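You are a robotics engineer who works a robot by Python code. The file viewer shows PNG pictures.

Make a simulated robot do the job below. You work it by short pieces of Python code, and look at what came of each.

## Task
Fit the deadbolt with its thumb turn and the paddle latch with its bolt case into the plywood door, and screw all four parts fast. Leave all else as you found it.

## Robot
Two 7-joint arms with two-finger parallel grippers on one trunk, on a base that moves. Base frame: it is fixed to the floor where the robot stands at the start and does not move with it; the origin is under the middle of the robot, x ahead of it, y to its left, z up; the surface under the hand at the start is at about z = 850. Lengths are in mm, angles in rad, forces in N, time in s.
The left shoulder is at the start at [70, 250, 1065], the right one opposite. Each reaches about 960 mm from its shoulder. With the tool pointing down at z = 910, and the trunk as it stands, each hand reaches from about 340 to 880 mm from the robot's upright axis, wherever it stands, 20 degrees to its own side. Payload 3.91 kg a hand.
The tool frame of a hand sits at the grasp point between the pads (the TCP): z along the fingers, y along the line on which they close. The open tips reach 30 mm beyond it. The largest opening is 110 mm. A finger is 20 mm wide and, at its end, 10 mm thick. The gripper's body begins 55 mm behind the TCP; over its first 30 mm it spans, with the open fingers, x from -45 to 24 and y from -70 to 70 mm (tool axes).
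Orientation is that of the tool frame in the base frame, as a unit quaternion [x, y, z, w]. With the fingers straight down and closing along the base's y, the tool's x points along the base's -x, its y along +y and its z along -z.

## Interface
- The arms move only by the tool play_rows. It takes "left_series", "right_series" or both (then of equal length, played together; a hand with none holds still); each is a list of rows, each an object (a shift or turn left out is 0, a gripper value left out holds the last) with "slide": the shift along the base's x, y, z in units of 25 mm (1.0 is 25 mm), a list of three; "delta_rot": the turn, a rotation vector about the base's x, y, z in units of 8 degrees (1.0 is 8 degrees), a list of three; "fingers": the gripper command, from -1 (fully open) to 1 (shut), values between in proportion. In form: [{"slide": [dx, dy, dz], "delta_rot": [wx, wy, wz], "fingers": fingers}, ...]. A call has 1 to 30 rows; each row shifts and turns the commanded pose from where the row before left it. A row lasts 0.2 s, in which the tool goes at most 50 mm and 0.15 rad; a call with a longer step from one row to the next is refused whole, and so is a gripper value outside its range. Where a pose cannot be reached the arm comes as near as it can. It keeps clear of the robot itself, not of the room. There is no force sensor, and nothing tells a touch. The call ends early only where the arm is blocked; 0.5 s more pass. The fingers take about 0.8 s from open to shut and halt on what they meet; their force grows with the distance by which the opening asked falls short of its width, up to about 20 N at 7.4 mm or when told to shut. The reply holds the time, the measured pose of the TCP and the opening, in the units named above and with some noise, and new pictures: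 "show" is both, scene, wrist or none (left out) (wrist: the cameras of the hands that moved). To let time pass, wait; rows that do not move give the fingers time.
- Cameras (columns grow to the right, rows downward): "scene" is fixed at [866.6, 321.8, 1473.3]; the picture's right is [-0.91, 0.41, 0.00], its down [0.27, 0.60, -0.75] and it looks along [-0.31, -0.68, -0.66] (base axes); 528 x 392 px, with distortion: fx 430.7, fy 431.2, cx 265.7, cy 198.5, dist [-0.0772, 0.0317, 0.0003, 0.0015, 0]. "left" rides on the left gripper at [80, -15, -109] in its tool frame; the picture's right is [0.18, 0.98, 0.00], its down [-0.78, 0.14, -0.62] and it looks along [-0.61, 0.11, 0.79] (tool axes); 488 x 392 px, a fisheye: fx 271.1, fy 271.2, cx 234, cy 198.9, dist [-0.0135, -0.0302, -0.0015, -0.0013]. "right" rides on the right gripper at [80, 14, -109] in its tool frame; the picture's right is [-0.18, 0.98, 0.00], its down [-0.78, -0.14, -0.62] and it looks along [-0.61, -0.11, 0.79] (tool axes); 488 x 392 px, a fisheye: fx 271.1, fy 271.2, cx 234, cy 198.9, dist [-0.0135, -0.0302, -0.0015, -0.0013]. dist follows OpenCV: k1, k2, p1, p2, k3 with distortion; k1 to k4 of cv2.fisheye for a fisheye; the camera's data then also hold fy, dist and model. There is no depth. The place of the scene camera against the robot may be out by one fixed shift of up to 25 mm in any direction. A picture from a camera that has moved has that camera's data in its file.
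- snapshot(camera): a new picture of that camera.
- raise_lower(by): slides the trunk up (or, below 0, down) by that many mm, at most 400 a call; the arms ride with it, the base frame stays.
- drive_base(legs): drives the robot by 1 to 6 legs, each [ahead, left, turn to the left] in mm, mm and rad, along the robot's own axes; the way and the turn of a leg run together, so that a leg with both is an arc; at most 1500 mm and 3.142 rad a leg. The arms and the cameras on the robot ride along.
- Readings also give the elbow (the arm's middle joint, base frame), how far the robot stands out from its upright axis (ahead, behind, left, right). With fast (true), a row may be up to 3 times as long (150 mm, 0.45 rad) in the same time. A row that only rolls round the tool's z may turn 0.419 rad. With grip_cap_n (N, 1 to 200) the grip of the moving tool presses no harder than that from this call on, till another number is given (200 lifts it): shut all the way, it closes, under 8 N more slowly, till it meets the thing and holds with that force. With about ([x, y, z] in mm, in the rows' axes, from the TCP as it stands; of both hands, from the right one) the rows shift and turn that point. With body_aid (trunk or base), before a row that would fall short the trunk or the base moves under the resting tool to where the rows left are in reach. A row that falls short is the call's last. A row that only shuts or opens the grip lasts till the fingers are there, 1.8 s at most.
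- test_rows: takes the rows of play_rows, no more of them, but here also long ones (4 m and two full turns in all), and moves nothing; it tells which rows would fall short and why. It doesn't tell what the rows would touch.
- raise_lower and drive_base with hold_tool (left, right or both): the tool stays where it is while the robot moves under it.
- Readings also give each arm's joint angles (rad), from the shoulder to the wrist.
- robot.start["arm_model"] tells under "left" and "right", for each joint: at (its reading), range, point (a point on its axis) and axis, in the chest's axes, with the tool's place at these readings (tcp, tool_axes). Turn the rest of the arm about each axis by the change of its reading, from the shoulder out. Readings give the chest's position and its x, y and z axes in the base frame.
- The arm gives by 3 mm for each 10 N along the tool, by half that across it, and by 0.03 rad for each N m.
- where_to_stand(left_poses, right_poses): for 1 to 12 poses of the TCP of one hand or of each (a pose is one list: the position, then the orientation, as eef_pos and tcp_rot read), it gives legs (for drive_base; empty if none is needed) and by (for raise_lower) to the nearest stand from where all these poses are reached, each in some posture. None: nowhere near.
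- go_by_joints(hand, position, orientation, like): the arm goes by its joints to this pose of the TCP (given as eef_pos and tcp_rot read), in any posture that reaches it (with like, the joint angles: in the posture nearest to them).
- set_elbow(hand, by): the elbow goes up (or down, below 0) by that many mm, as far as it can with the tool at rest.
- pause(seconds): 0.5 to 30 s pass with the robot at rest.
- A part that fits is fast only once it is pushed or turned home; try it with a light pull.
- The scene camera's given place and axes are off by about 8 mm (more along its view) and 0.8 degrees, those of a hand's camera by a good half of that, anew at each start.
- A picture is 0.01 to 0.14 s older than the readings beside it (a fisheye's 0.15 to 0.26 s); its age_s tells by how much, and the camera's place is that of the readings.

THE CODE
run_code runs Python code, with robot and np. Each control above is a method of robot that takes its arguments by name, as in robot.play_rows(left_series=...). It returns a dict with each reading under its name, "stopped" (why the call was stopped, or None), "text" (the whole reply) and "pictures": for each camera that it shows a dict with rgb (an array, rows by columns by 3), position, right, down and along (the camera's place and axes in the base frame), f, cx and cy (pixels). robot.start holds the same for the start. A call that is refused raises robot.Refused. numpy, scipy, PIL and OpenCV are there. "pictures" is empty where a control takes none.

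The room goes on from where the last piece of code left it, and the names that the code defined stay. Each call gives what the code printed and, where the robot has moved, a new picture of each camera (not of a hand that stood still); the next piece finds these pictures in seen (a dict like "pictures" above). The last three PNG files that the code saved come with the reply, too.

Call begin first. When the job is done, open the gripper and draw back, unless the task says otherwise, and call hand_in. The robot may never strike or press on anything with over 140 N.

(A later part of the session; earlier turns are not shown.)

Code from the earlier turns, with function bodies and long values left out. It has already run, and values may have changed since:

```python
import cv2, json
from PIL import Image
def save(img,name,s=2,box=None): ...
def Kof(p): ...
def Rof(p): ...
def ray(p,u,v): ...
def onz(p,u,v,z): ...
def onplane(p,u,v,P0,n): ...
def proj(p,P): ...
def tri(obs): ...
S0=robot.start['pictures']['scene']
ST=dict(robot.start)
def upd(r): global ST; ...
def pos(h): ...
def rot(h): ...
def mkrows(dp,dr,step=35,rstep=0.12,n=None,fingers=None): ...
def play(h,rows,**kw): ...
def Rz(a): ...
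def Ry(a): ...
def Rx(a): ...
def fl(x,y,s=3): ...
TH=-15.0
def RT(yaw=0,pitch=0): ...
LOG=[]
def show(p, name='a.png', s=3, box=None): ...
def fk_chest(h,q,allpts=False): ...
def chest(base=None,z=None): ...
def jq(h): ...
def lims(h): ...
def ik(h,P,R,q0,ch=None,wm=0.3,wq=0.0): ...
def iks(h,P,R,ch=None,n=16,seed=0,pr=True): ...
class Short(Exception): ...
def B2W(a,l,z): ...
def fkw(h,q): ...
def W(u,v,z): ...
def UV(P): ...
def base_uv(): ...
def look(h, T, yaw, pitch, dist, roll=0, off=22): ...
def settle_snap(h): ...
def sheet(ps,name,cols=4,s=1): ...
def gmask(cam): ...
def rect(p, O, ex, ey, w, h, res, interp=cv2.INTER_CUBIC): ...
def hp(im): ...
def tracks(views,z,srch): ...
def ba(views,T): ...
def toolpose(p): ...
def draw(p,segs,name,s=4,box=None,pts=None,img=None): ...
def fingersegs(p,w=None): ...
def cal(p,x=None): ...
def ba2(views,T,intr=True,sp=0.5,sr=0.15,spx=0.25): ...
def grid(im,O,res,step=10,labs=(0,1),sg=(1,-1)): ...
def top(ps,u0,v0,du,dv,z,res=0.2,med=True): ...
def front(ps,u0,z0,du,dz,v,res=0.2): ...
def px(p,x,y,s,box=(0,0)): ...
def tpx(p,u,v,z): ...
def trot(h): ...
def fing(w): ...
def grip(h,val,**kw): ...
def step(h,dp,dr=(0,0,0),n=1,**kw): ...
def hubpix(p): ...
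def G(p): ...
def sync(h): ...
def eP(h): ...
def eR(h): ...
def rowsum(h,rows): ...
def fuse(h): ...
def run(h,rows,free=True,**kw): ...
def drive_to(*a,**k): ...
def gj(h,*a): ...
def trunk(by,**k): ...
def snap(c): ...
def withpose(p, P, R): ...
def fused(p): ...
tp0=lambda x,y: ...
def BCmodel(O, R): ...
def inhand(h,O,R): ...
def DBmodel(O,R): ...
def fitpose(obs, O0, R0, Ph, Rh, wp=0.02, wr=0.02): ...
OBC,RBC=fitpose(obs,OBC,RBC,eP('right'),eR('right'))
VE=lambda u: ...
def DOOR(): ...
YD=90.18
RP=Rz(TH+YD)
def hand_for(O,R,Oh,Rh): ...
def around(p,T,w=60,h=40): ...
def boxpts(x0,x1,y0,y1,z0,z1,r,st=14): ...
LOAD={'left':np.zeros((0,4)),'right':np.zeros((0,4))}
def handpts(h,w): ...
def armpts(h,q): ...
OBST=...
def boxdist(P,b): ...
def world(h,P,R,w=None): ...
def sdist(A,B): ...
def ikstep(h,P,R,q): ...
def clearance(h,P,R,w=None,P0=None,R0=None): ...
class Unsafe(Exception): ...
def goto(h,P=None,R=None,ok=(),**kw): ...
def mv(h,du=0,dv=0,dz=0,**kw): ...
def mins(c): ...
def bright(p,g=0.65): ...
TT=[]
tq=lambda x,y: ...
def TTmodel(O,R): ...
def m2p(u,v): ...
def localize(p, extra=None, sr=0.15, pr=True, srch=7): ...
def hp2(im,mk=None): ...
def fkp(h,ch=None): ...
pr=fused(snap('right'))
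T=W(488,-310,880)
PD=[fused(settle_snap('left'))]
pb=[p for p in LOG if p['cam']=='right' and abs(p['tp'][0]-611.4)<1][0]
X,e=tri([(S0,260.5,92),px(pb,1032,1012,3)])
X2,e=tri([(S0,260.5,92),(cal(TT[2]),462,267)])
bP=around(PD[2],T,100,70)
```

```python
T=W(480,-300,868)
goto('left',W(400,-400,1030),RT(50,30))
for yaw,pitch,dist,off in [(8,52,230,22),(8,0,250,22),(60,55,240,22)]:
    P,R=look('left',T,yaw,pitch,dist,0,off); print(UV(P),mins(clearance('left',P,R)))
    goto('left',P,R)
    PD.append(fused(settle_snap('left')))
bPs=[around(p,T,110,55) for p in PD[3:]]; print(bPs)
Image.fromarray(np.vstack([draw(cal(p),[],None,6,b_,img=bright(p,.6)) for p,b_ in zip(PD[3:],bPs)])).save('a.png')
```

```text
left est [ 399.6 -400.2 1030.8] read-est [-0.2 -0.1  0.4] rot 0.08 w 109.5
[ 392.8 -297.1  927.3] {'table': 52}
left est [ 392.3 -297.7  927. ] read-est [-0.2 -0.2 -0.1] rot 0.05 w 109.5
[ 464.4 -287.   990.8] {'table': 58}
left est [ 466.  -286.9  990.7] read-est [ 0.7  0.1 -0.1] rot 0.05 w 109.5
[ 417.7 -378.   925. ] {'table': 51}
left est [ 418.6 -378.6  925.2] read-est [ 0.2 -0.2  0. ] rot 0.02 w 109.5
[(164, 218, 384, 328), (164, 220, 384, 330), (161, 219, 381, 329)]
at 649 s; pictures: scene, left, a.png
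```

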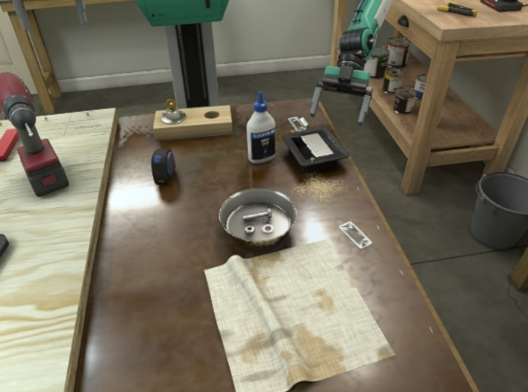

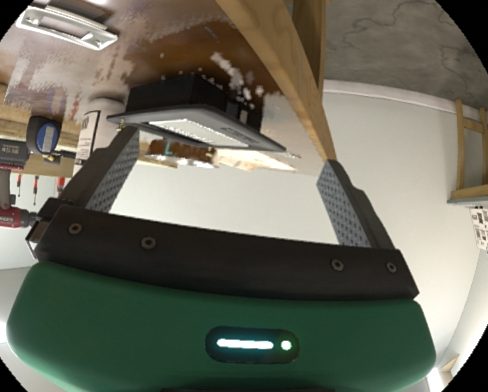

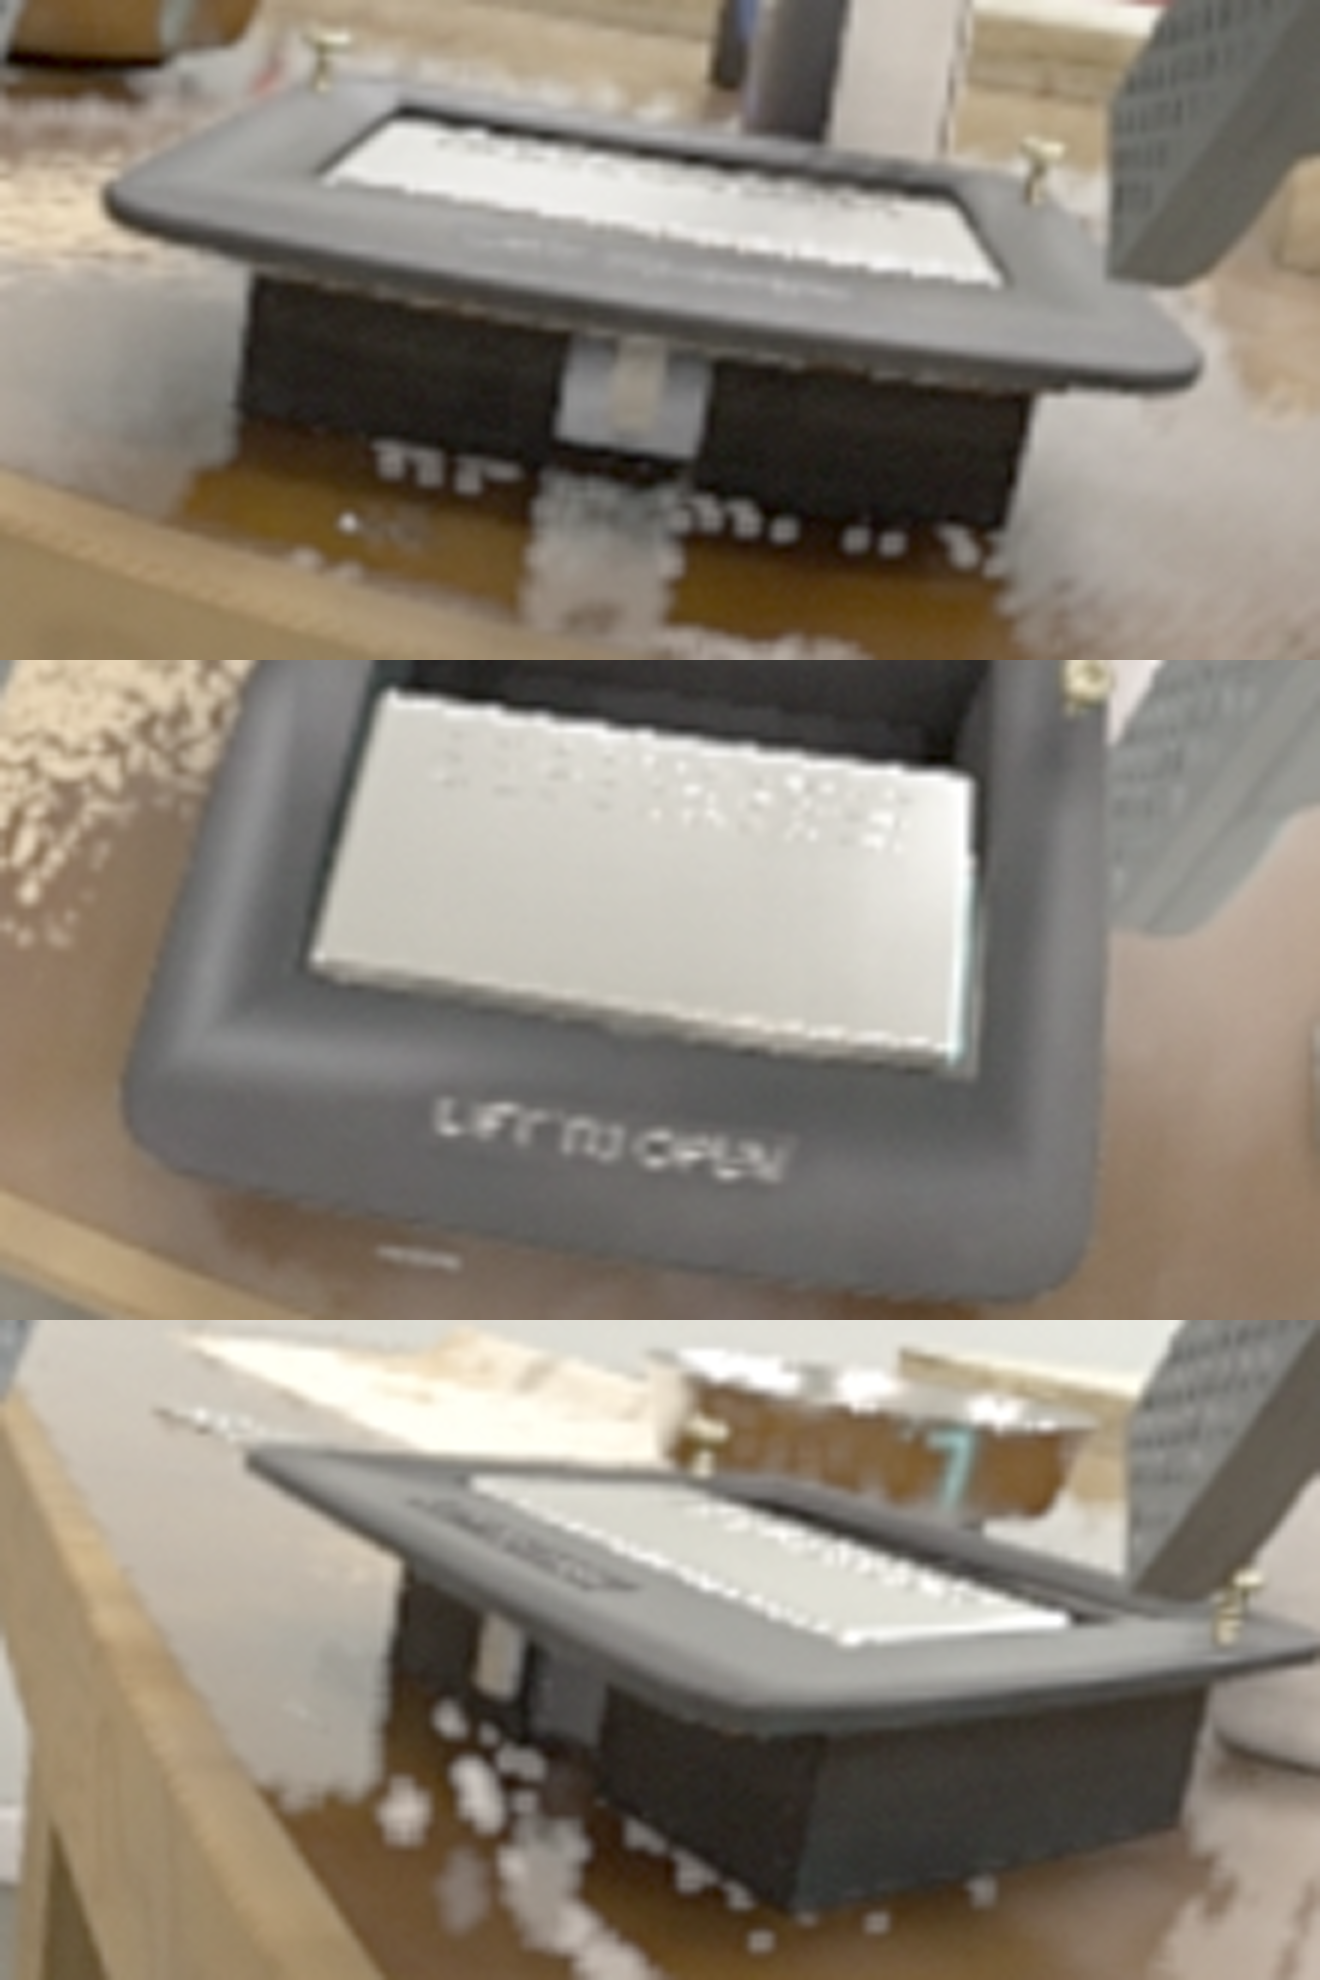

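```python
t1=lambda x,y: tpx(PD[1],400+x*.2,-220-y*.2,882)
t2=lambda x,y: px(PD[2],x,y,6,(174,203)); t3=lambda x,y: px(PD[3],x,y,6,(164,218)); t4=lambda x,y: px(PD[4],x,y-660,6,(164,220)); t5=lambda x,y: px(PD[5],x,y-1320,6,(161,219))
PP={}
for n,o in dict(sN=[t1(710,660),t2(980,535),t3(1038,152),t4(1085,680),t5(1240,1583)],sF=[t1(616,24),t2(806,196),t3(325,42),t5(703,1432)],
  hF=[t1(316,162),t2(505,238),t3(325,183),t4(315,962),t5(472,1478)],hN=[t1(388,622),t2(515,512),t3(1003,285),t4(957,1052),t5(850,1642)],
  fF=[t1(545,128),t2(745,260),t3(392,122),t4(388,692)],fN=[t1(612,586),t2(835,527),t4(972,775),t5(1070,1620)],
  pkF=[t1(667,100),t2(867,275),t3(402,104)],pkN=[t1(742,580),t3(945,188)],
  panHN=[t2(445,712),t3(1003,535),t5(798,1915)],panBN=[t2(980,735),t5(1178,1828)],panHF=[t3(236,420),t5(383,1680)],pin=[t3(634,430),t5(495,1698)],
  panTopHN=[t2(455,620),t5(828,1737)]).items():
    X,e=tri(o); PP[n]=X; print(n,UV(X),np.abs(e).max())
d=UV(PP['sF']-PP['sN']); a1=np.degrees(np.arctan2(d[1],d[0]))-90; d=UV(PP['hF']+PP['fF']-PP['hN']-PP['fN']); a2=np.degrees(np.arctan2(d[1],d[0]))-90; print(a1,a2)
yawP=(a1+a2)/2; RPD=Rz(TH+yawP); OP=(PP['sN']+PP['sF'])/2; OP[2]=850
for n,X in PP.items(): print(n,RPD.inv().apply(X-OP))
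im,_,_=rect(cal(PD[1]),OP+RPD.apply([-105,80,31]),RPD.apply([1,0,0]),RPD.apply([0,-1,0]),750,800,0.2)
Image.fromarray(grid((255*(im/255.)**.6).astype(np.uint8),(-105,80),0.2)).save('a.png')
```

```text
sN [ 539.4 -350.   892.9] 1.1
sF [ 521.1 -228.7  892.8] 0.8
hF [ 463.9 -253.1  883.9] 1.0
hN [ 478.  -343.9  883.5] 1.3
fF [ 508.8 -246.4  884.7] 0.6
fN [ 522.1 -336.3  883.7] 0.8
pkF [ 533.6 -240.1  883. ] 0.4
pkN [ 548.1 -335.7  883.4] 0.3
panHN [ 473.2 -351.4  850.7] 0.9
panBN [ 552.7 -339.   850.2] 0.2
panHF [ 457.4 -247.5  847.6] 2.0
pin [ 453.5 -301.7  862.4] 1.3
panTopHN [ 471.7 -354.8  873. ] 2.2
8.589367638587916 8.639446797640318
sN [ -0.  -61.4  42.9]
sF [ 0.  61.4 42.8]
hF [-60.2  45.7  33.9]
hN [-59.9 -46.1  33.5]
fF [-14.8  45.6  34.7]
fN [-15.1 -45.3  33.7]
pkF [10.7 48.1 33. ]
pkN [ 10.7 -48.5  33.4]
panHN [-65.8 -52.9   0.7]
panBN [ 14.8 -52.5   0.2]
panHF [-65.8  52.3  -2.4]
pin [-77.7  -0.7  12.4]
panTopHN [-67.7 -56.   23. ]
at 649 s; pictures: a.png
```

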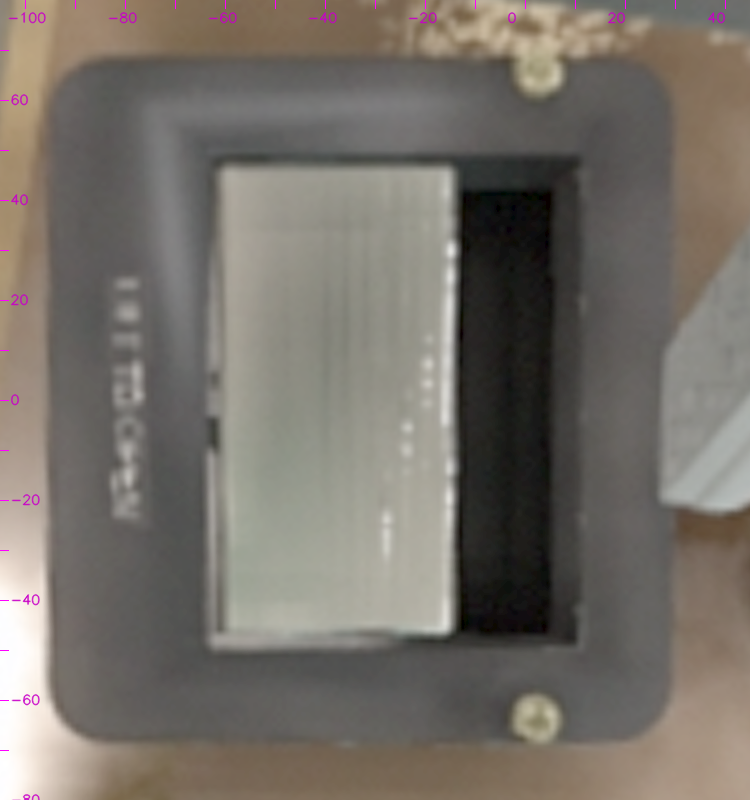

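```python
def PDmodel(O,R):
    # origin between the screws, at the pan's underside
    rc=lambda x0,x1,y,z:[[x0,-y,z],[x1,-y,z],[x1,y,z],[x0,y,z],[x0,-y,z]]
    t=np.linspace(0,2*np.pi,17)
    S=[rc(-95,30.5,68,30),rc(-60,-15,45.7,34),rc(-62.5,10.7,48.3,33.3),rc(-66,15,52.7,0),[[-77.7,3.2,29],[-77.7,3.2,12],[-77.7,-3.2,12],[-77.7,-3.2,29]]]+[np.c_[4*np.cos(t),s*61.4+4*np.sin(t),0*t+42.8] for s in(1,-1)]
    return [O+R.apply(np.array(s,float)) for s in S]
PG=OP+RPD.apply([-0.3,0,44]); RG=RT(yawP,0)
goto('left',W(440,-340,1000),RT(30,20))
grip('left',fing(64))
print(mins(clearance('left',PG,RG)))
goto('left',PG+[0,0,70],RG,step=20,ok=('bottle',))
goto('left',PG+[0,0,26],RG,step=12,ok=('bottle',))
p=fused(settle_snap('left'))
draw(cal(p),PDmodel(OP,RPD)+[(s,(0,255,255)) for s in fingersegs(p)],'a.png',5,(120,170,400,391),img=bright(p,.6));
```

```text
left est [ 439.2 -340.6  999.3] read-est [-0.4 -0.3 -0.3] rot 0.02 w 109.5
left width 63.8
{'table': 13, 'bottle': -2, 'arm-bottle': 62, 'bottletip': 21, 'arm-bottletip': 39}
left est [ 530.9 -288.9  963.6] read-est [ 0.6  0.3 -0.2] rot 0.03 w 63.8
left est [ 529.4 -289.3  919.9] read-est [-0.8  0.1 -0.2] rot 0.07 w 63.8
at 656 s; pictures: scene, left, a.png
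```

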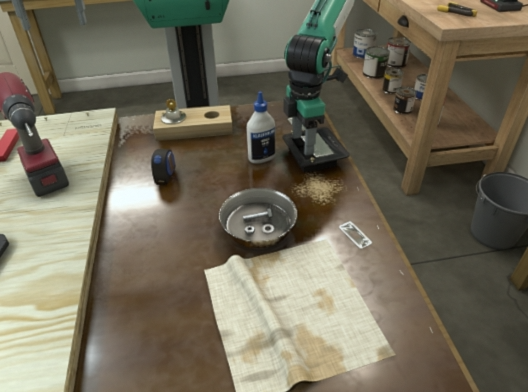

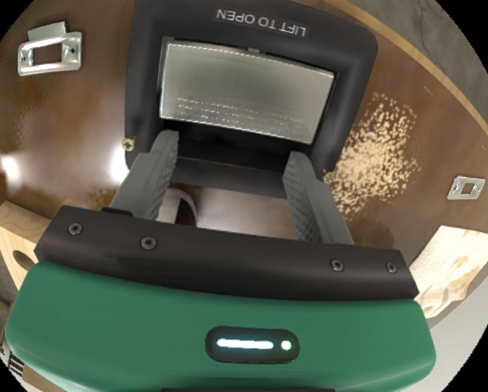

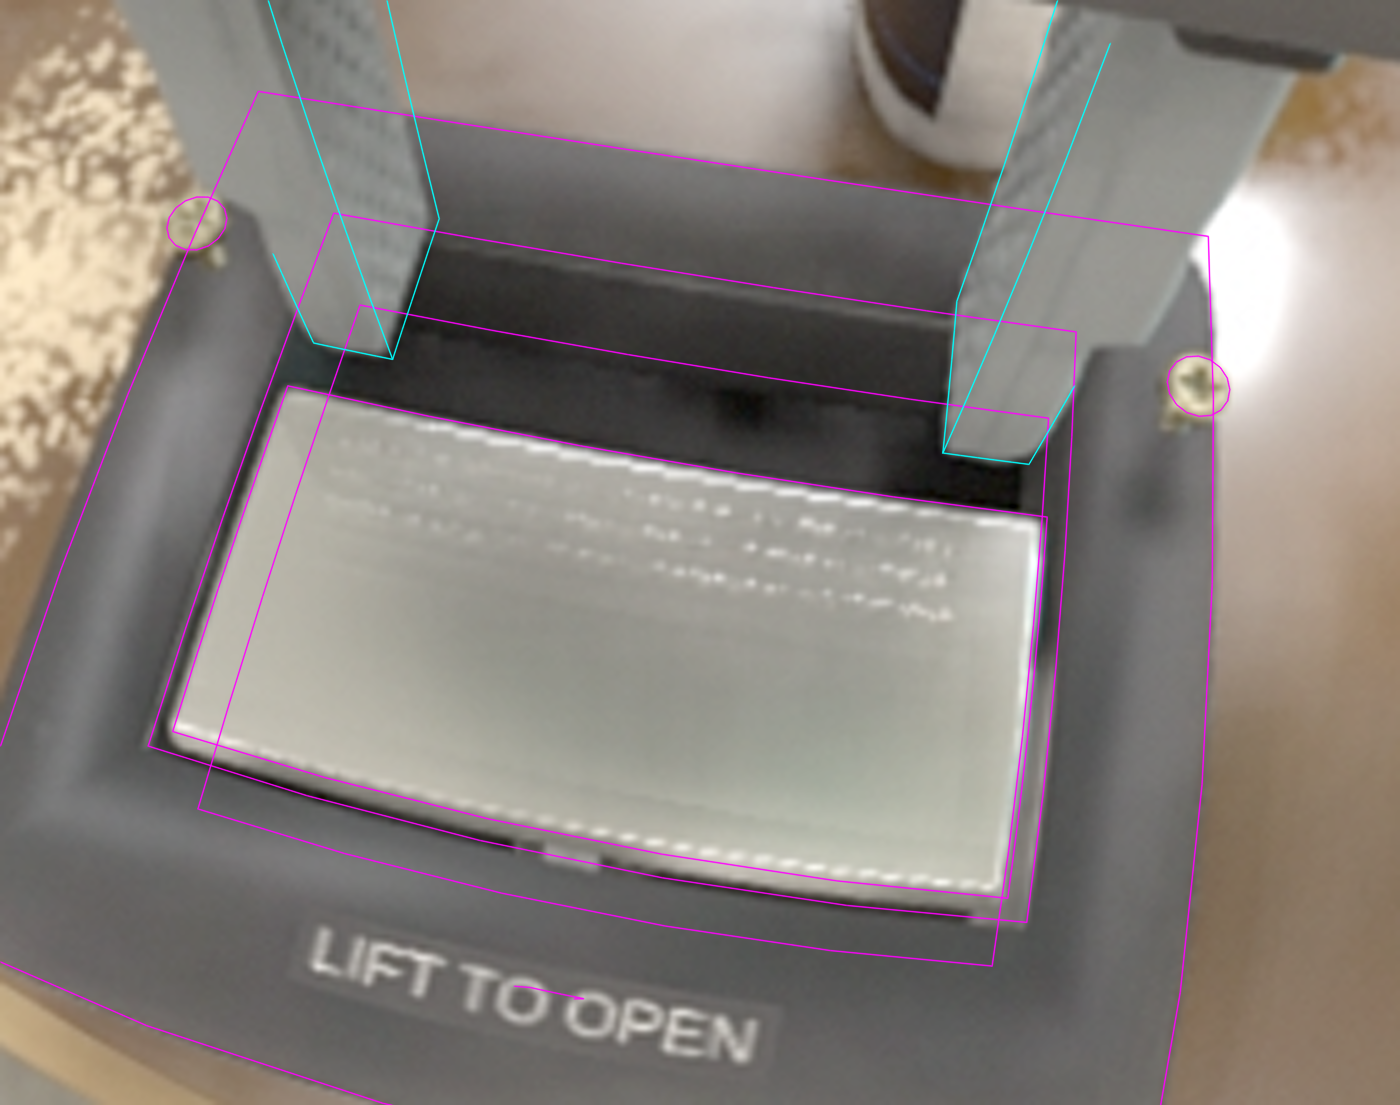

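```python
PG=OP+RPD.apply([-0.8,0,44])
goto('left',PG+[0,0,14],RG,step=4,ok=('bottle',),free=False)
goto('left',PG,RG,step=3,ok=('bottle',),free=False)
grip('left',-1)
pA=fused(settle_snap('left'))
mv('left',dz=8,step=1.5,ok=('bottle',),free=False)
pB=fused(settle_snap('left')); ps=snap('scene')
Image.fromarray(np.vstack([draw(cal(p),[],None,4,(90,160,400,391),img=bright(p,.6)) for p in (pA,pB)])).save('a.png')
```

```text
left est [ 529.5 -289.5  908. ] read-est [0.2 0.7 0.1] rot 0.14 w 63.8
left est [ 529.5 -289.5  894. ] read-est [-0.3  1.3  0.2] rot 0.14 w 63.8
left width 78.2
left est [ 529.5 -289.5  902. ] read-est [-0.6  0.7 -0.8] rot 0.18 w 78.2
at 668 s; pictures: scene, left, a.png
```

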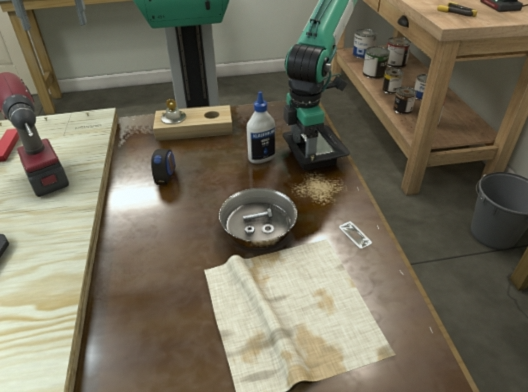

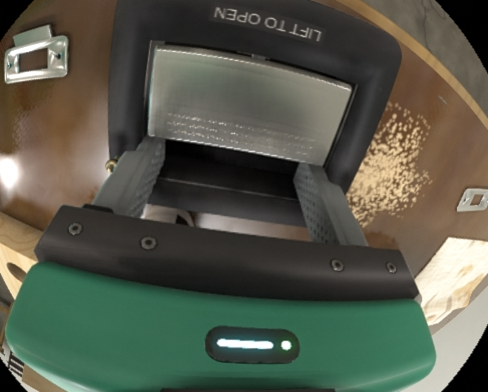

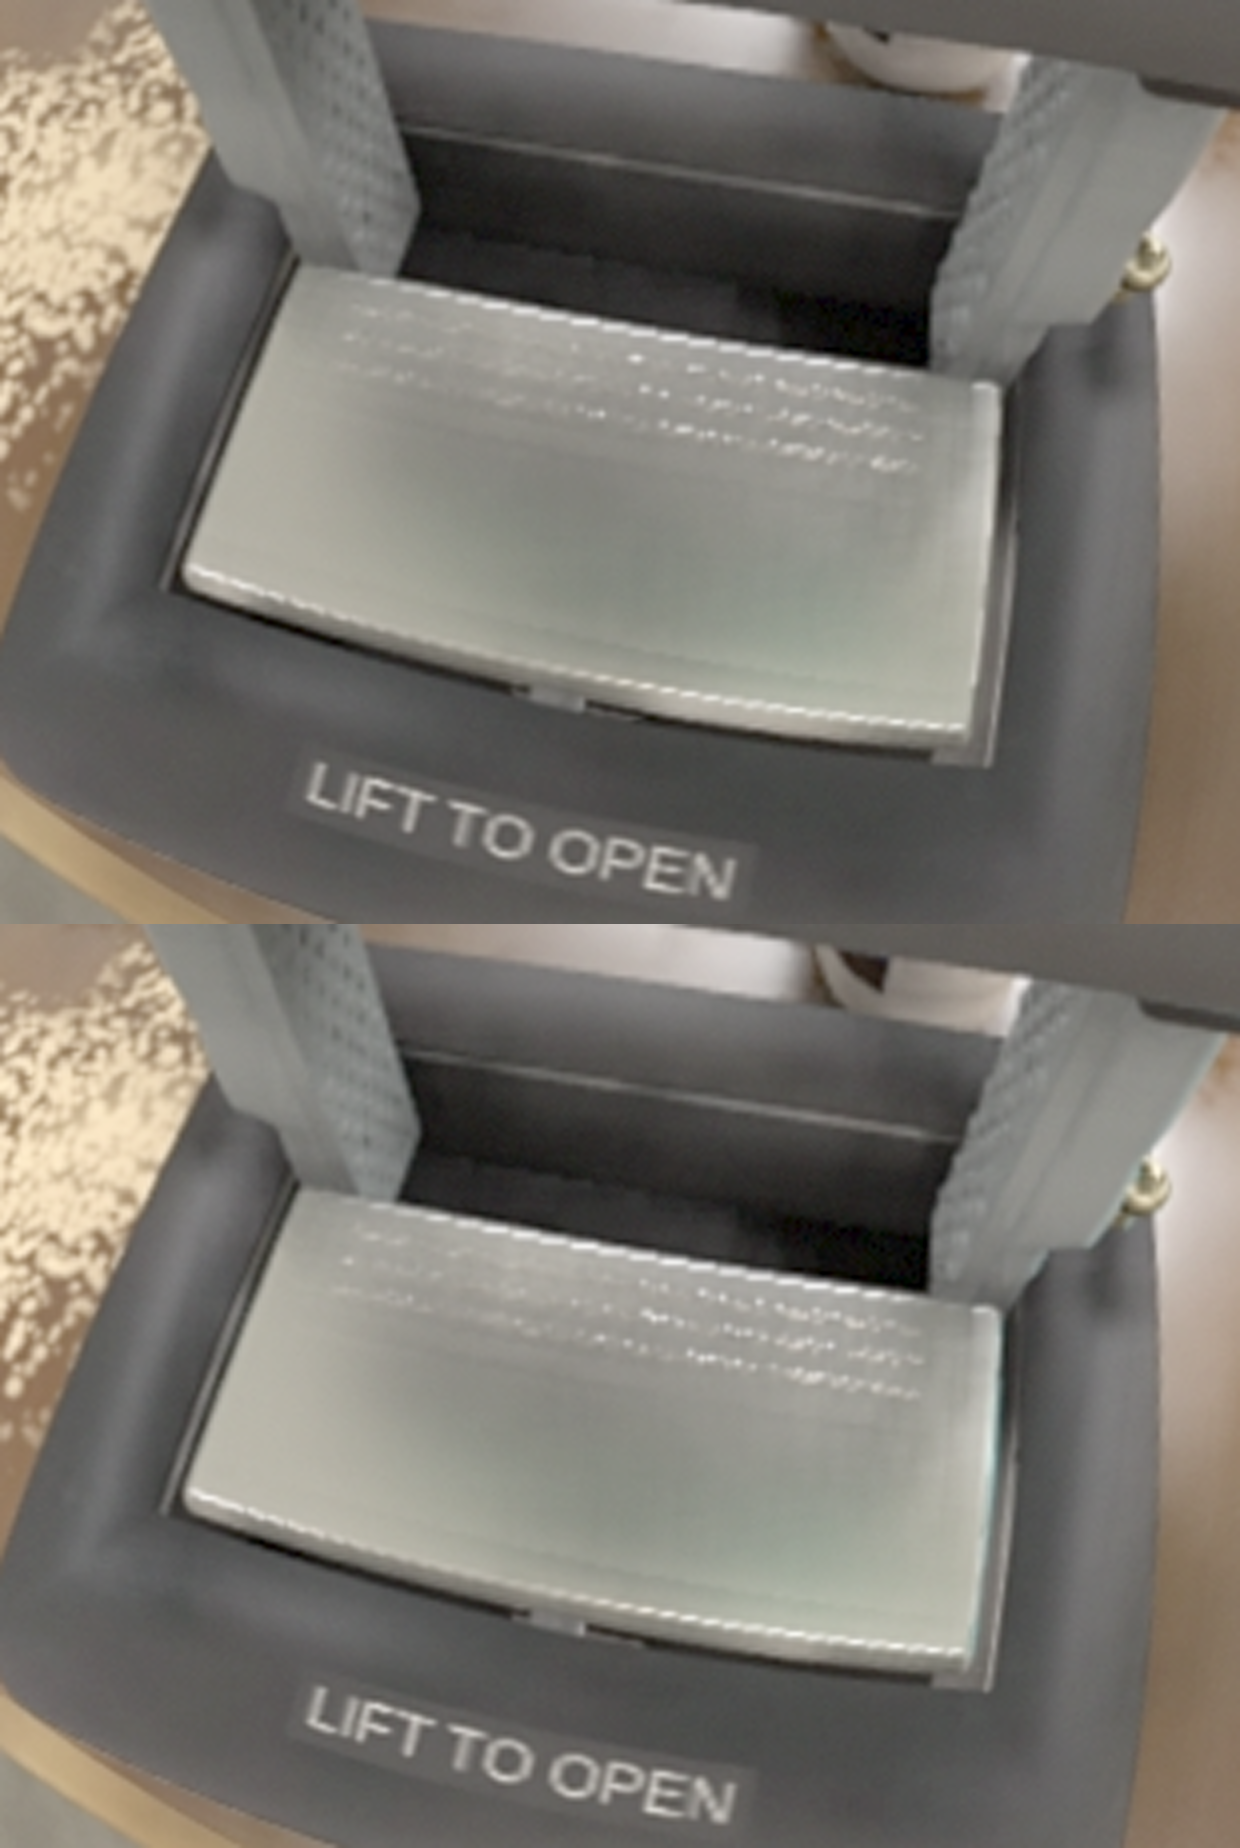

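```python
upd(robot.pause(seconds=15))
for dz in (15,-12,15,-12): mv('left',dz=dz,step=20,ok=('bottle',),free=False,quiet=True)
pC=fused(settle_snap('left'))
def shiftof(pa,pb,box):
    x0,y0,x1,y1=box; g=lambda p: cv2.resize(cv2.cvtColor(p['rgb'],cv2.COLOR_RGB2GRAY)[y0:y1,x0:x1],None,fx=5,fy=5,interpolation=cv2.INTER_CUBIC).astype(np.float32)
    a,b=g(pa),g(pb); hpf=lambda a: a-cv2.GaussianBlur(a,(0,0),15)
    c=cv2.matchTemplate(hpf(b),hpf(a)[25:-25,25:-25],cv2.TM_CCOEFF_NORMED); _,mx,_,l=cv2.minMaxLoc(c); return (np.array(l)-25)/5,round(mx,2)
print(shiftof(pA,pC,(200,0,340,70)),shiftof(pA,pC,(160,130,300,200)),ST['left_width'])
```

```text
(array([-0.2,  0. ]), 0.93) (array([1.2, 0. ]), 0.96) 78.2
at 689 s; pictures: scene, left
```

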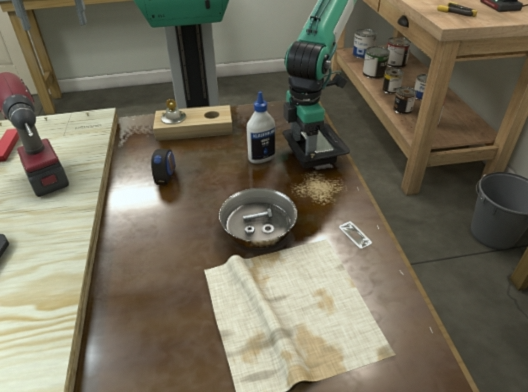

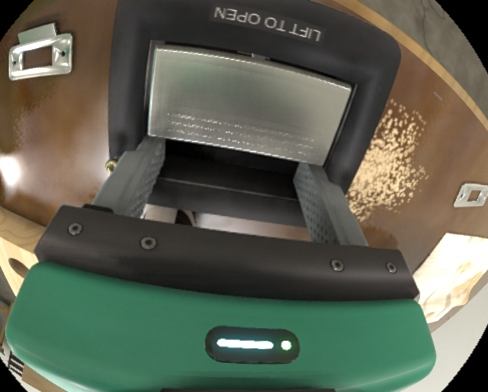

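```python
_drive2=drive_to
def drive_to(u,v,hd=None,ok=(),**k):
    bu,bv,bh=base_uv(); out={}
    A=np.vstack([world(h,pos(h),rot(h)) for h in('left','right')]+[armpts(h,jq(h)) for h in('left','right')])
    seq=[(s,0) for s in np.linspace(0,1,25)]+([(1,s) for s in np.linspace(0,1,12)] if hd is not None else [])
    for s,t in seq:
        B_=A.copy(); B_[:,:3]=Rz(t*((hd or 0)-bh)).apply(A[:,:3]-W(bu,bv,0))+W(bu+(u-bu)*s,bv+(v-bv)*s,0)
        for kk,b_ in OBST.items(): out[kk]=min(out.get(kk,1e9),boxdist(B_,b_))
    bad={kk:round(x) for kk,x in out.items() if x<25 and kk not in ok}
    if bad: print('UNSAFE drive',bad); raise Unsafe()
    return _drive2(u,v,hd,**k)
OPD=np.array([-0.8,0,44.0]); RPDh=RBC.__class__.from_matrix(np.diag([-1.,1,-1]))
LOAD['left']=np.array([[x,y,z,16] for x in(-16,15,45,80) for y in(-54,-18,18,54) for z in (14,30)],float)
goto('left',W(522,-292,1000),step=12,ok=('bottle','table','bottletip'))
goto('left',W(510,-330,1110),step=15,ok=('bottle','bottletip'))
goto('left',W(540,-420,1110),RT(YD,0),step=15,rstep=0.08)
print(shiftof(pA,snap('left'),(200,0,340,70)))
goto('right',W(1100,-640,1200),RT(90,5))
drive_to(1290,-1100,90)
print(shiftof(pA,snap('left'),(200,0,340,70)),UV(pos('left')),UV(pos('right')))
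```

```text
left est [ 522.4 -292.   999.5] read-est [ 0.4  0.  -0.5] rot 0.08 w 78.2
left est [ 509.8 -329.8 1110. ] read-est [-0.2  0.2 -0. ] rot 0.03 w 78.2
left est [ 540.  -421.4 1108.6] read-est [ 0.  -0.3 -0.3] rot 0.02 w 78.2
(array([-0.2, -0.2]), 0.9)
right est [1099.9 -639.4 1200.3] read-est [-0.   0.3  0.1] rot 0.04 w 110.1
base [ 1298.9 -1099.1    89.7] stopped None []
(array([-0.4, -0.2]), 0.8) [1069.3 -503.1 1108. ] [1628.1 -721.9 1200. ]
at 721 s; pictures: scene, right, left
```

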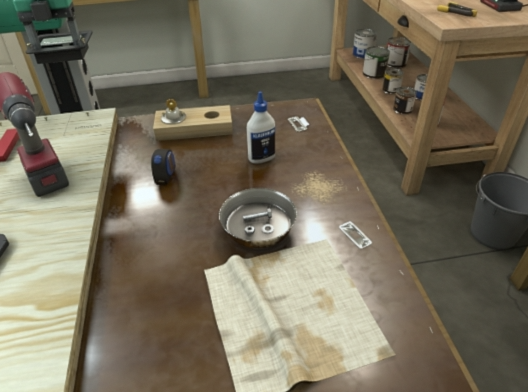

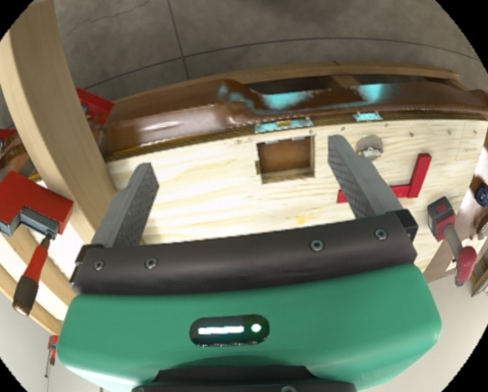

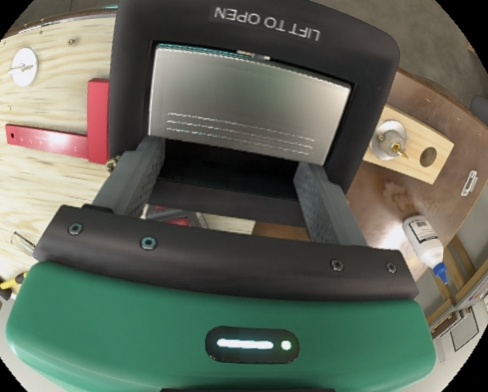

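```python
grip('right',1)
goto('right',W(1680,-700,1050),RT(110,25))
OPT=W(1560.0,-474.4,885.5-29.5)
P,R=hand_for(OPT+[0,0,70],RP,OPD,RPDh); print(UV(P),mins(clearance('left',P+[0,0,60],R)))
goto('left',W(1300,-490,1060),R,step=18)
goto('left',P+[0,0,50],R,step=18)
goto('left',P,R,step=12)
print(jq('left').round(2).tolist())
for Pr,Rr in [(W(1660,-640,905),RT(122,42)),(W(1680,-660,905),RT(122,42)),(W(1680,-690,905),RT(115,42))]:
    c=clearance('right',Pr,Rr); print(mins(c))
    if c['hands']>22 and c['arm-beam']>22: break
p=fused(settle_snap('left')); q_,sh=localize(p)
draw(cal(p),DOOR()+PDmodel(*inhand('left',OPD,RPDh)),'a.png',3,None,img=bright(p,.7));
```

```text
right width 0.0
right est [1678.9 -699.1 1049.3] read-est [-0.4  0.4 -0.2] rot 0.05 w 0.0
[1560.  -475.2  970. ] {}
left est [1301.  -491.1 1060.2] read-est [ 0.3 -0.3  0. ] rot 0.05 w 78.2
STOP None ['left hand out of reach, approached as far as the arm can: row 15 (row 15: joint 2 at its end (1 is at the shoulder); short by 15.0 mm and 0.0 rad)']
Traceback (most recent call last):
  File "code105", line 6, in <module>
    goto('left',P+[0,0,50],R,step=18)
    ~~~~^^^^^^^^^^^^^^^^^^^^^^^^^^^^^
  File "code62", line 47, in goto
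    return _goto(h,P,R,**kw)
  File "code43", line 27, in goto
    r=run(h,mkrows(dp,dr,step,rstep,n),free,**kw)
  File "code43", line 20, in run
    print('STOP',r['stopped'],[l for l in r['text'].split('\n') if 'reach' in l or 'block' in l or 'stop' in l or 'back' in l]); sync(h); raise Short()
                                                                                                                                          ^^^^^^^^^^^^^
Short
at 735 s; pictures: scene, right, left
```

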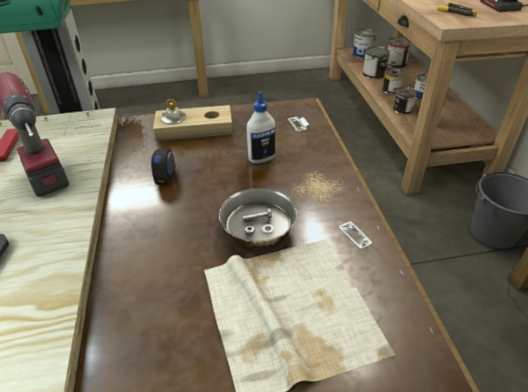

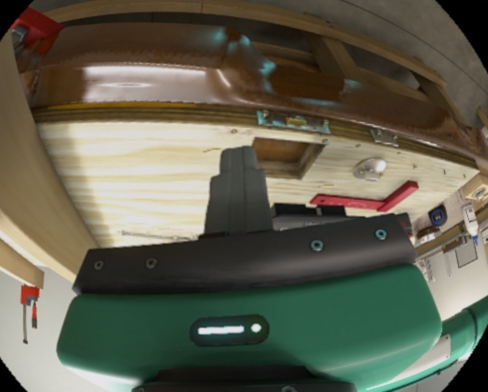

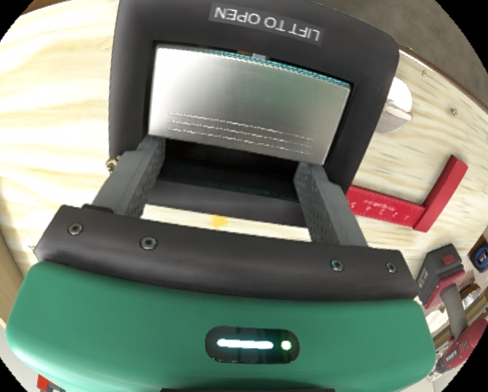

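```python
print(UV(pos('left')),UV(ST['right_elbow']))
drive_to(1380,-1110,85)
print(UV(pos('left')),UV(pos('right')),UV(ST['right_elbow']))
goto('left',P+[0,0,45],R,step=15)
goto('left',P,R,step=12)
print(jq('left').round(2).tolist())
p=fused(settle_snap('left')); q_,sh=localize(p)
draw(cal(p),DOOR()+PDmodel(*inhand('left',OPD,RPDh)),'a.png',3,(0,130,488,392),img=bright(p,.7));
```

```text
[1545.  -475.8 1021.9] [ 1951.3 -1048.8  1169.7]
base [ 1381.1 -1114.8    85.3] stopped None []
[1676.9 -508.5 1021.5] [1793.3 -741.5 1048.3] [ 2034.5 -1111.8  1171.2]
left est [1559.  -475.7 1013.8] read-est [-0.5 -0.3 -0.7] rot 0.11 w 78.2
left est [1560.1 -474.5  970. ] read-est [0.1 0.9 0. ] rot 0.29 w 78.2
[1.59, -0.07, -1.66, 1.05, 1.62, -1.49, 1.21]
loc left n 58 shift [0.19, -0.27, 0.86] rot [0.03, -0.08, -0.04] sd [0.58, 0.36, 0.55] rms 0.32
at 747 s; pictures: scene, right, left, a.png
```

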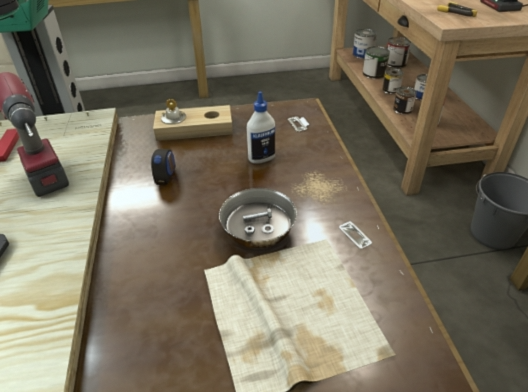

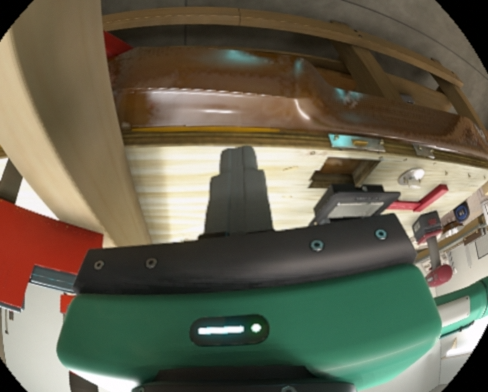

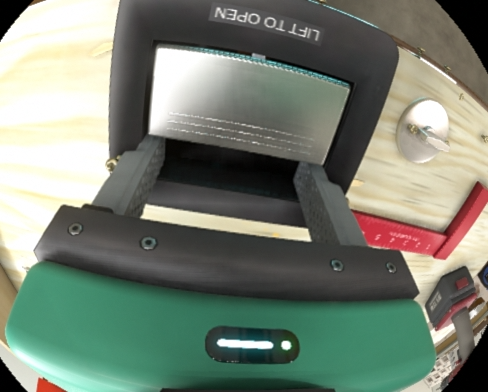

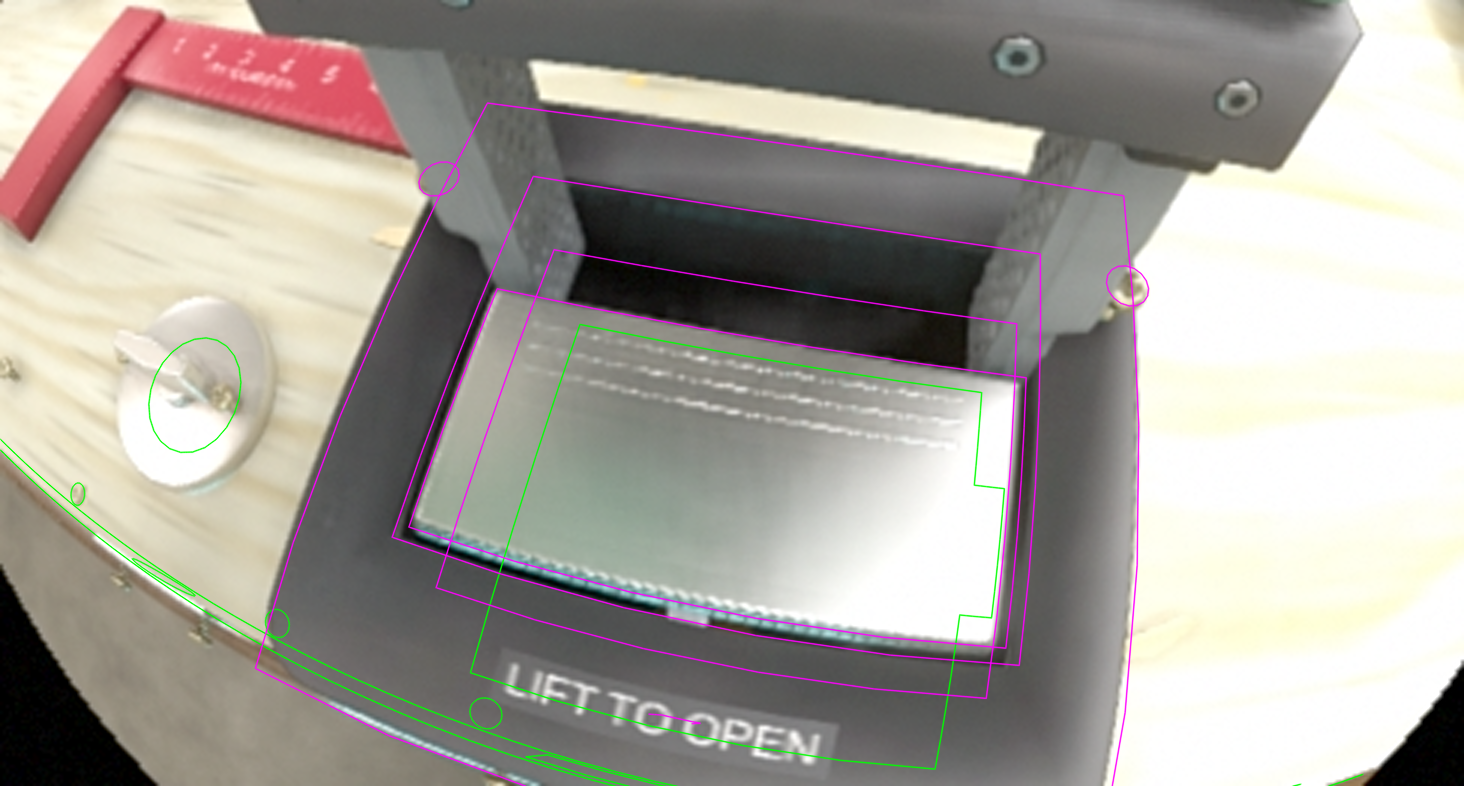

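```python
pD=p
Image.fromarray(np.vstack([draw(cal(pp),PDmodel(toolpose(pp)[0]+toolpose(pp)[1].apply(OPD),toolpose(pp)[1]*RPDh),None,4,(90,200,400,391),img=bright(pp,.6)) for pp in (pA,pD)])).save('a.png')
goto('right',W(1740,-680,1000),RT(130,35))
for Pr,Rr in [(W(1700,-600,935),RT(135,50)),(W(1720,-620,935),RT(135,50)),(W(1720,-650,935),RT(125,50))]:
    c=clearance('right',Pr,Rr); print(mins(c))
    if c['hands']>22 and c['arm-beam']>22 and c['beam']>10: break
goto('right',Pr,Rr,step=15)
pr=fused(settle_snap('right')); bR=around(pr,W(1560,-505,925),90,50)
draw(cal(pr),DOOR()+PDmodel(*inhand('left',OPD,RPDh)),'b.png',8,bR,img=bright(pr,.6)); print(bR)
```

```text
right est [1738.8 -679.6 1002.4] read-est [-0.6  0.2  1.2] rot 0.05 w 0.0
{'hands': 54, 'table': 59, 'door': 25, 'beam': 25, 'arm-beam': 6, 'clamp': 35, 'arm-clamp': 32}
{'table': 61, 'door': 37, 'beam': 6, 'arm-beam': -2, 'clamp': 24, 'arm-clamp': 32}
{'door': 60, 'beam': 24, 'arm-beam': 3, 'clamp': 49, 'arm-clamp': 70}
UNSAFE right {'arm-beam': np.float64(2.9)}
Traceback (most recent call last):
  File "code107", line 7, in <module>
    goto('right',Pr,Rr,step=15)
    ~~~~^^^^^^^^^^^^^^^^^^^^^^^
  File "code62", line 46, in goto
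    if bad: print('UNSAFE',h,bad); raise Unsafe()
                                   ^^^^^^^^^^^^^^
Unsafe
at 751 s; pictures: scene, right, a.png
```

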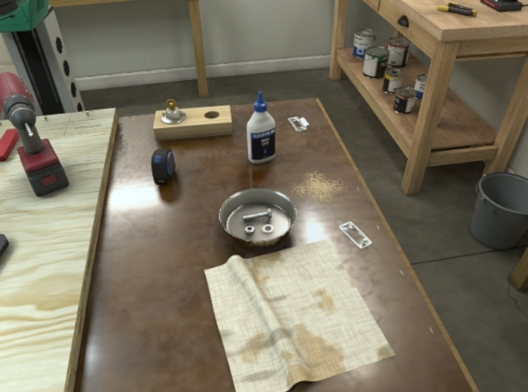

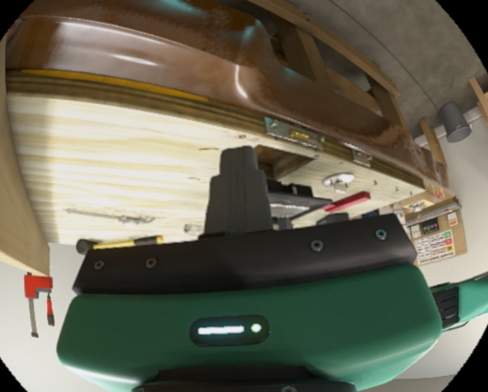

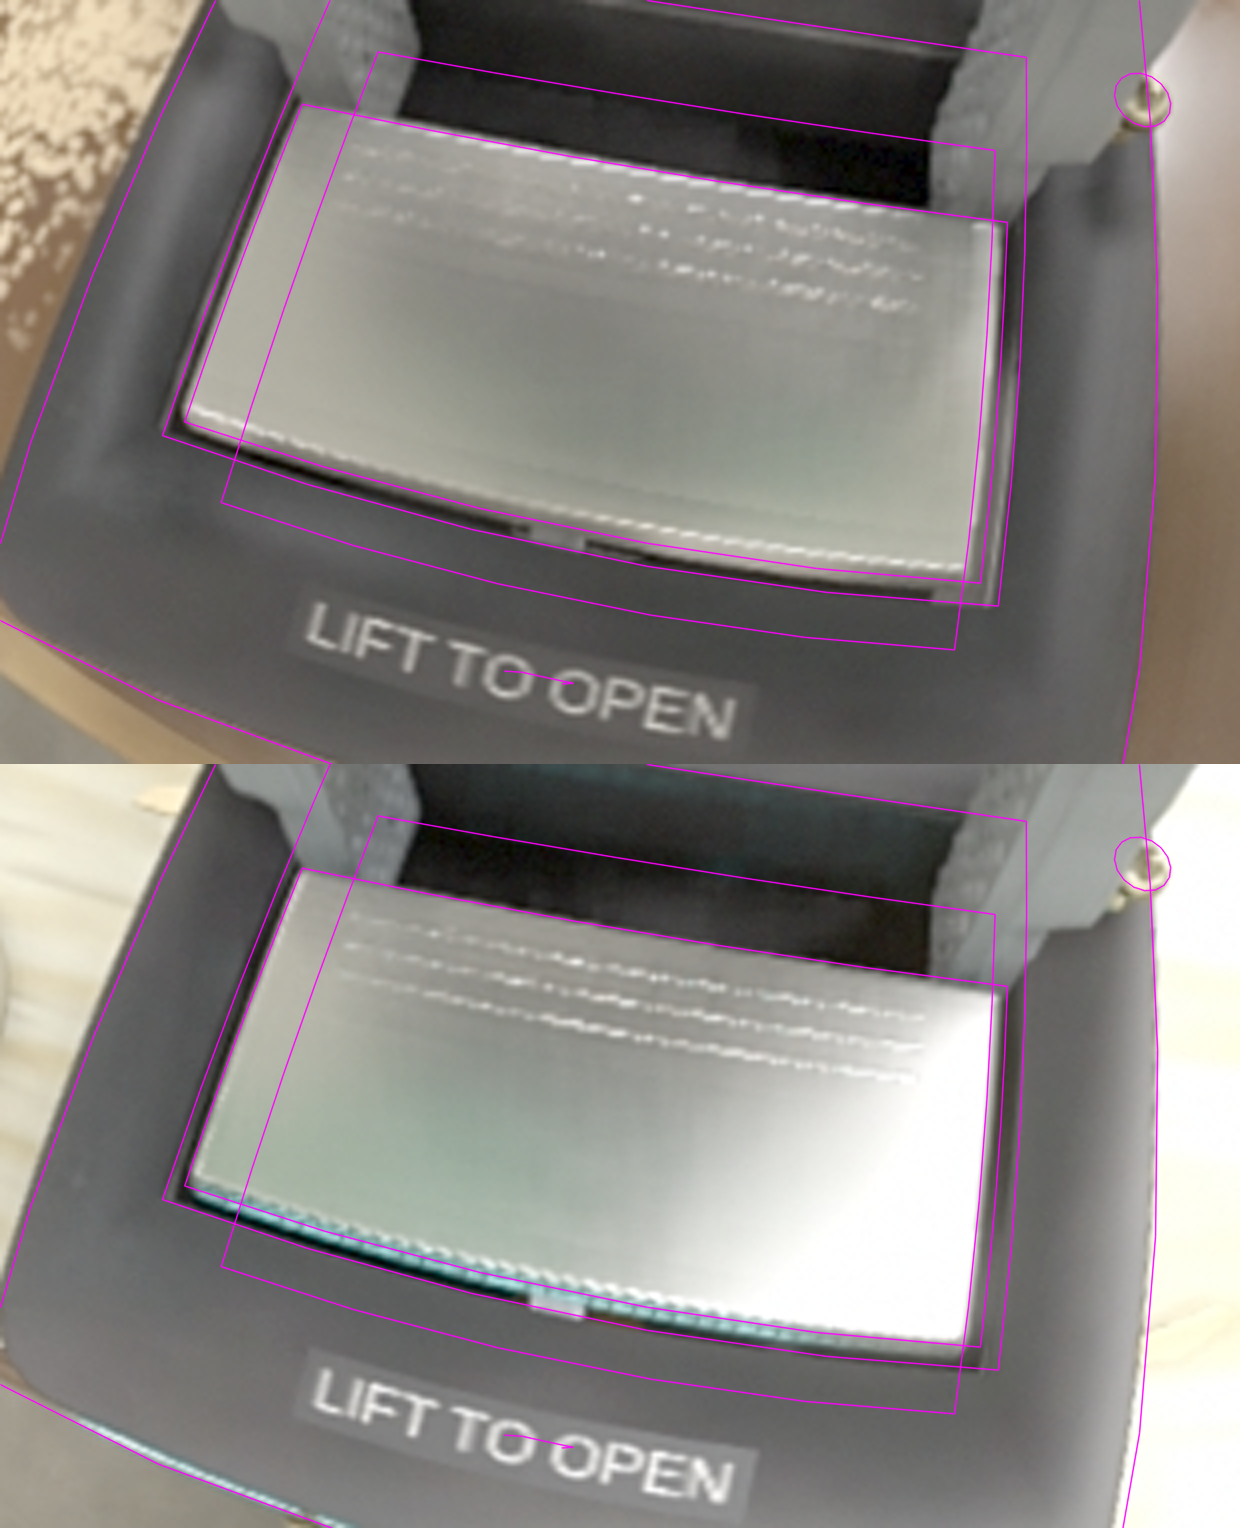

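```python
c_=np.array([-0.8,0,23]); RPD2=RPDh*Ry(-1.7); OPD2=OPD+RPDh.apply(c_)-RPD2.apply(c_)
P,R=hand_for(OPT+[0,0,35],RP,OPD2,RPD2); goto('left',P,R,step=8,ok=('door',))
for Pr,Rr in [(W(1650,-640,935),RT(120,42)),(W(1660,-660,945),RT(115,42)),(W(1660,-680,955),RT(112,40))]:
    c=clearance('right',Pr,Rr); print(mins(c))
    if c['hands']>22 and c['arm-beam']>20 and c['beam']>10: break
goto('right',Pr,Rr,step=15)
pr=fused(settle_snap('right')); bR=around(pr,W(1560,-520,900),80,45)
Image.fromarray(np.vstack([draw(cal(pr),[],None,8,bR,img=bright(pr,.6)),draw(cal(pr),DOOR()+PDmodel(*inhand('left',OPD2,RPD2)),None,8,bR,img=bright(pr,.6))])).save('b.png')
p=fused(snap('left')); q_,sh=localize(p); print(UV(q_['tool'][0]+q_['tool'][1].apply(OPD2)))
```

```text
left est [1560.2 -474.3  935.1] read-est [0.3 0.5 0.2] rot 0.11 w 78.2
{'hands': 50, 'table': 67, 'door': 51, 'beam': 47, 'arm-beam': 39, 'clamp': 60}
right est [1650.7 -639.1  934.1] read-est [ 0.5  0.7 -0.7] rot 0.16 w 0.0
loc left n 52 shift [0.56, -0.14, 0.45] rot [-0.01, -0.01, -0.09] sd [0.44, 0.26, 0.38] rms 0.33
[1561.1 -474.   891.2]
at 759 s; pictures: scene, right, left, b.png
```

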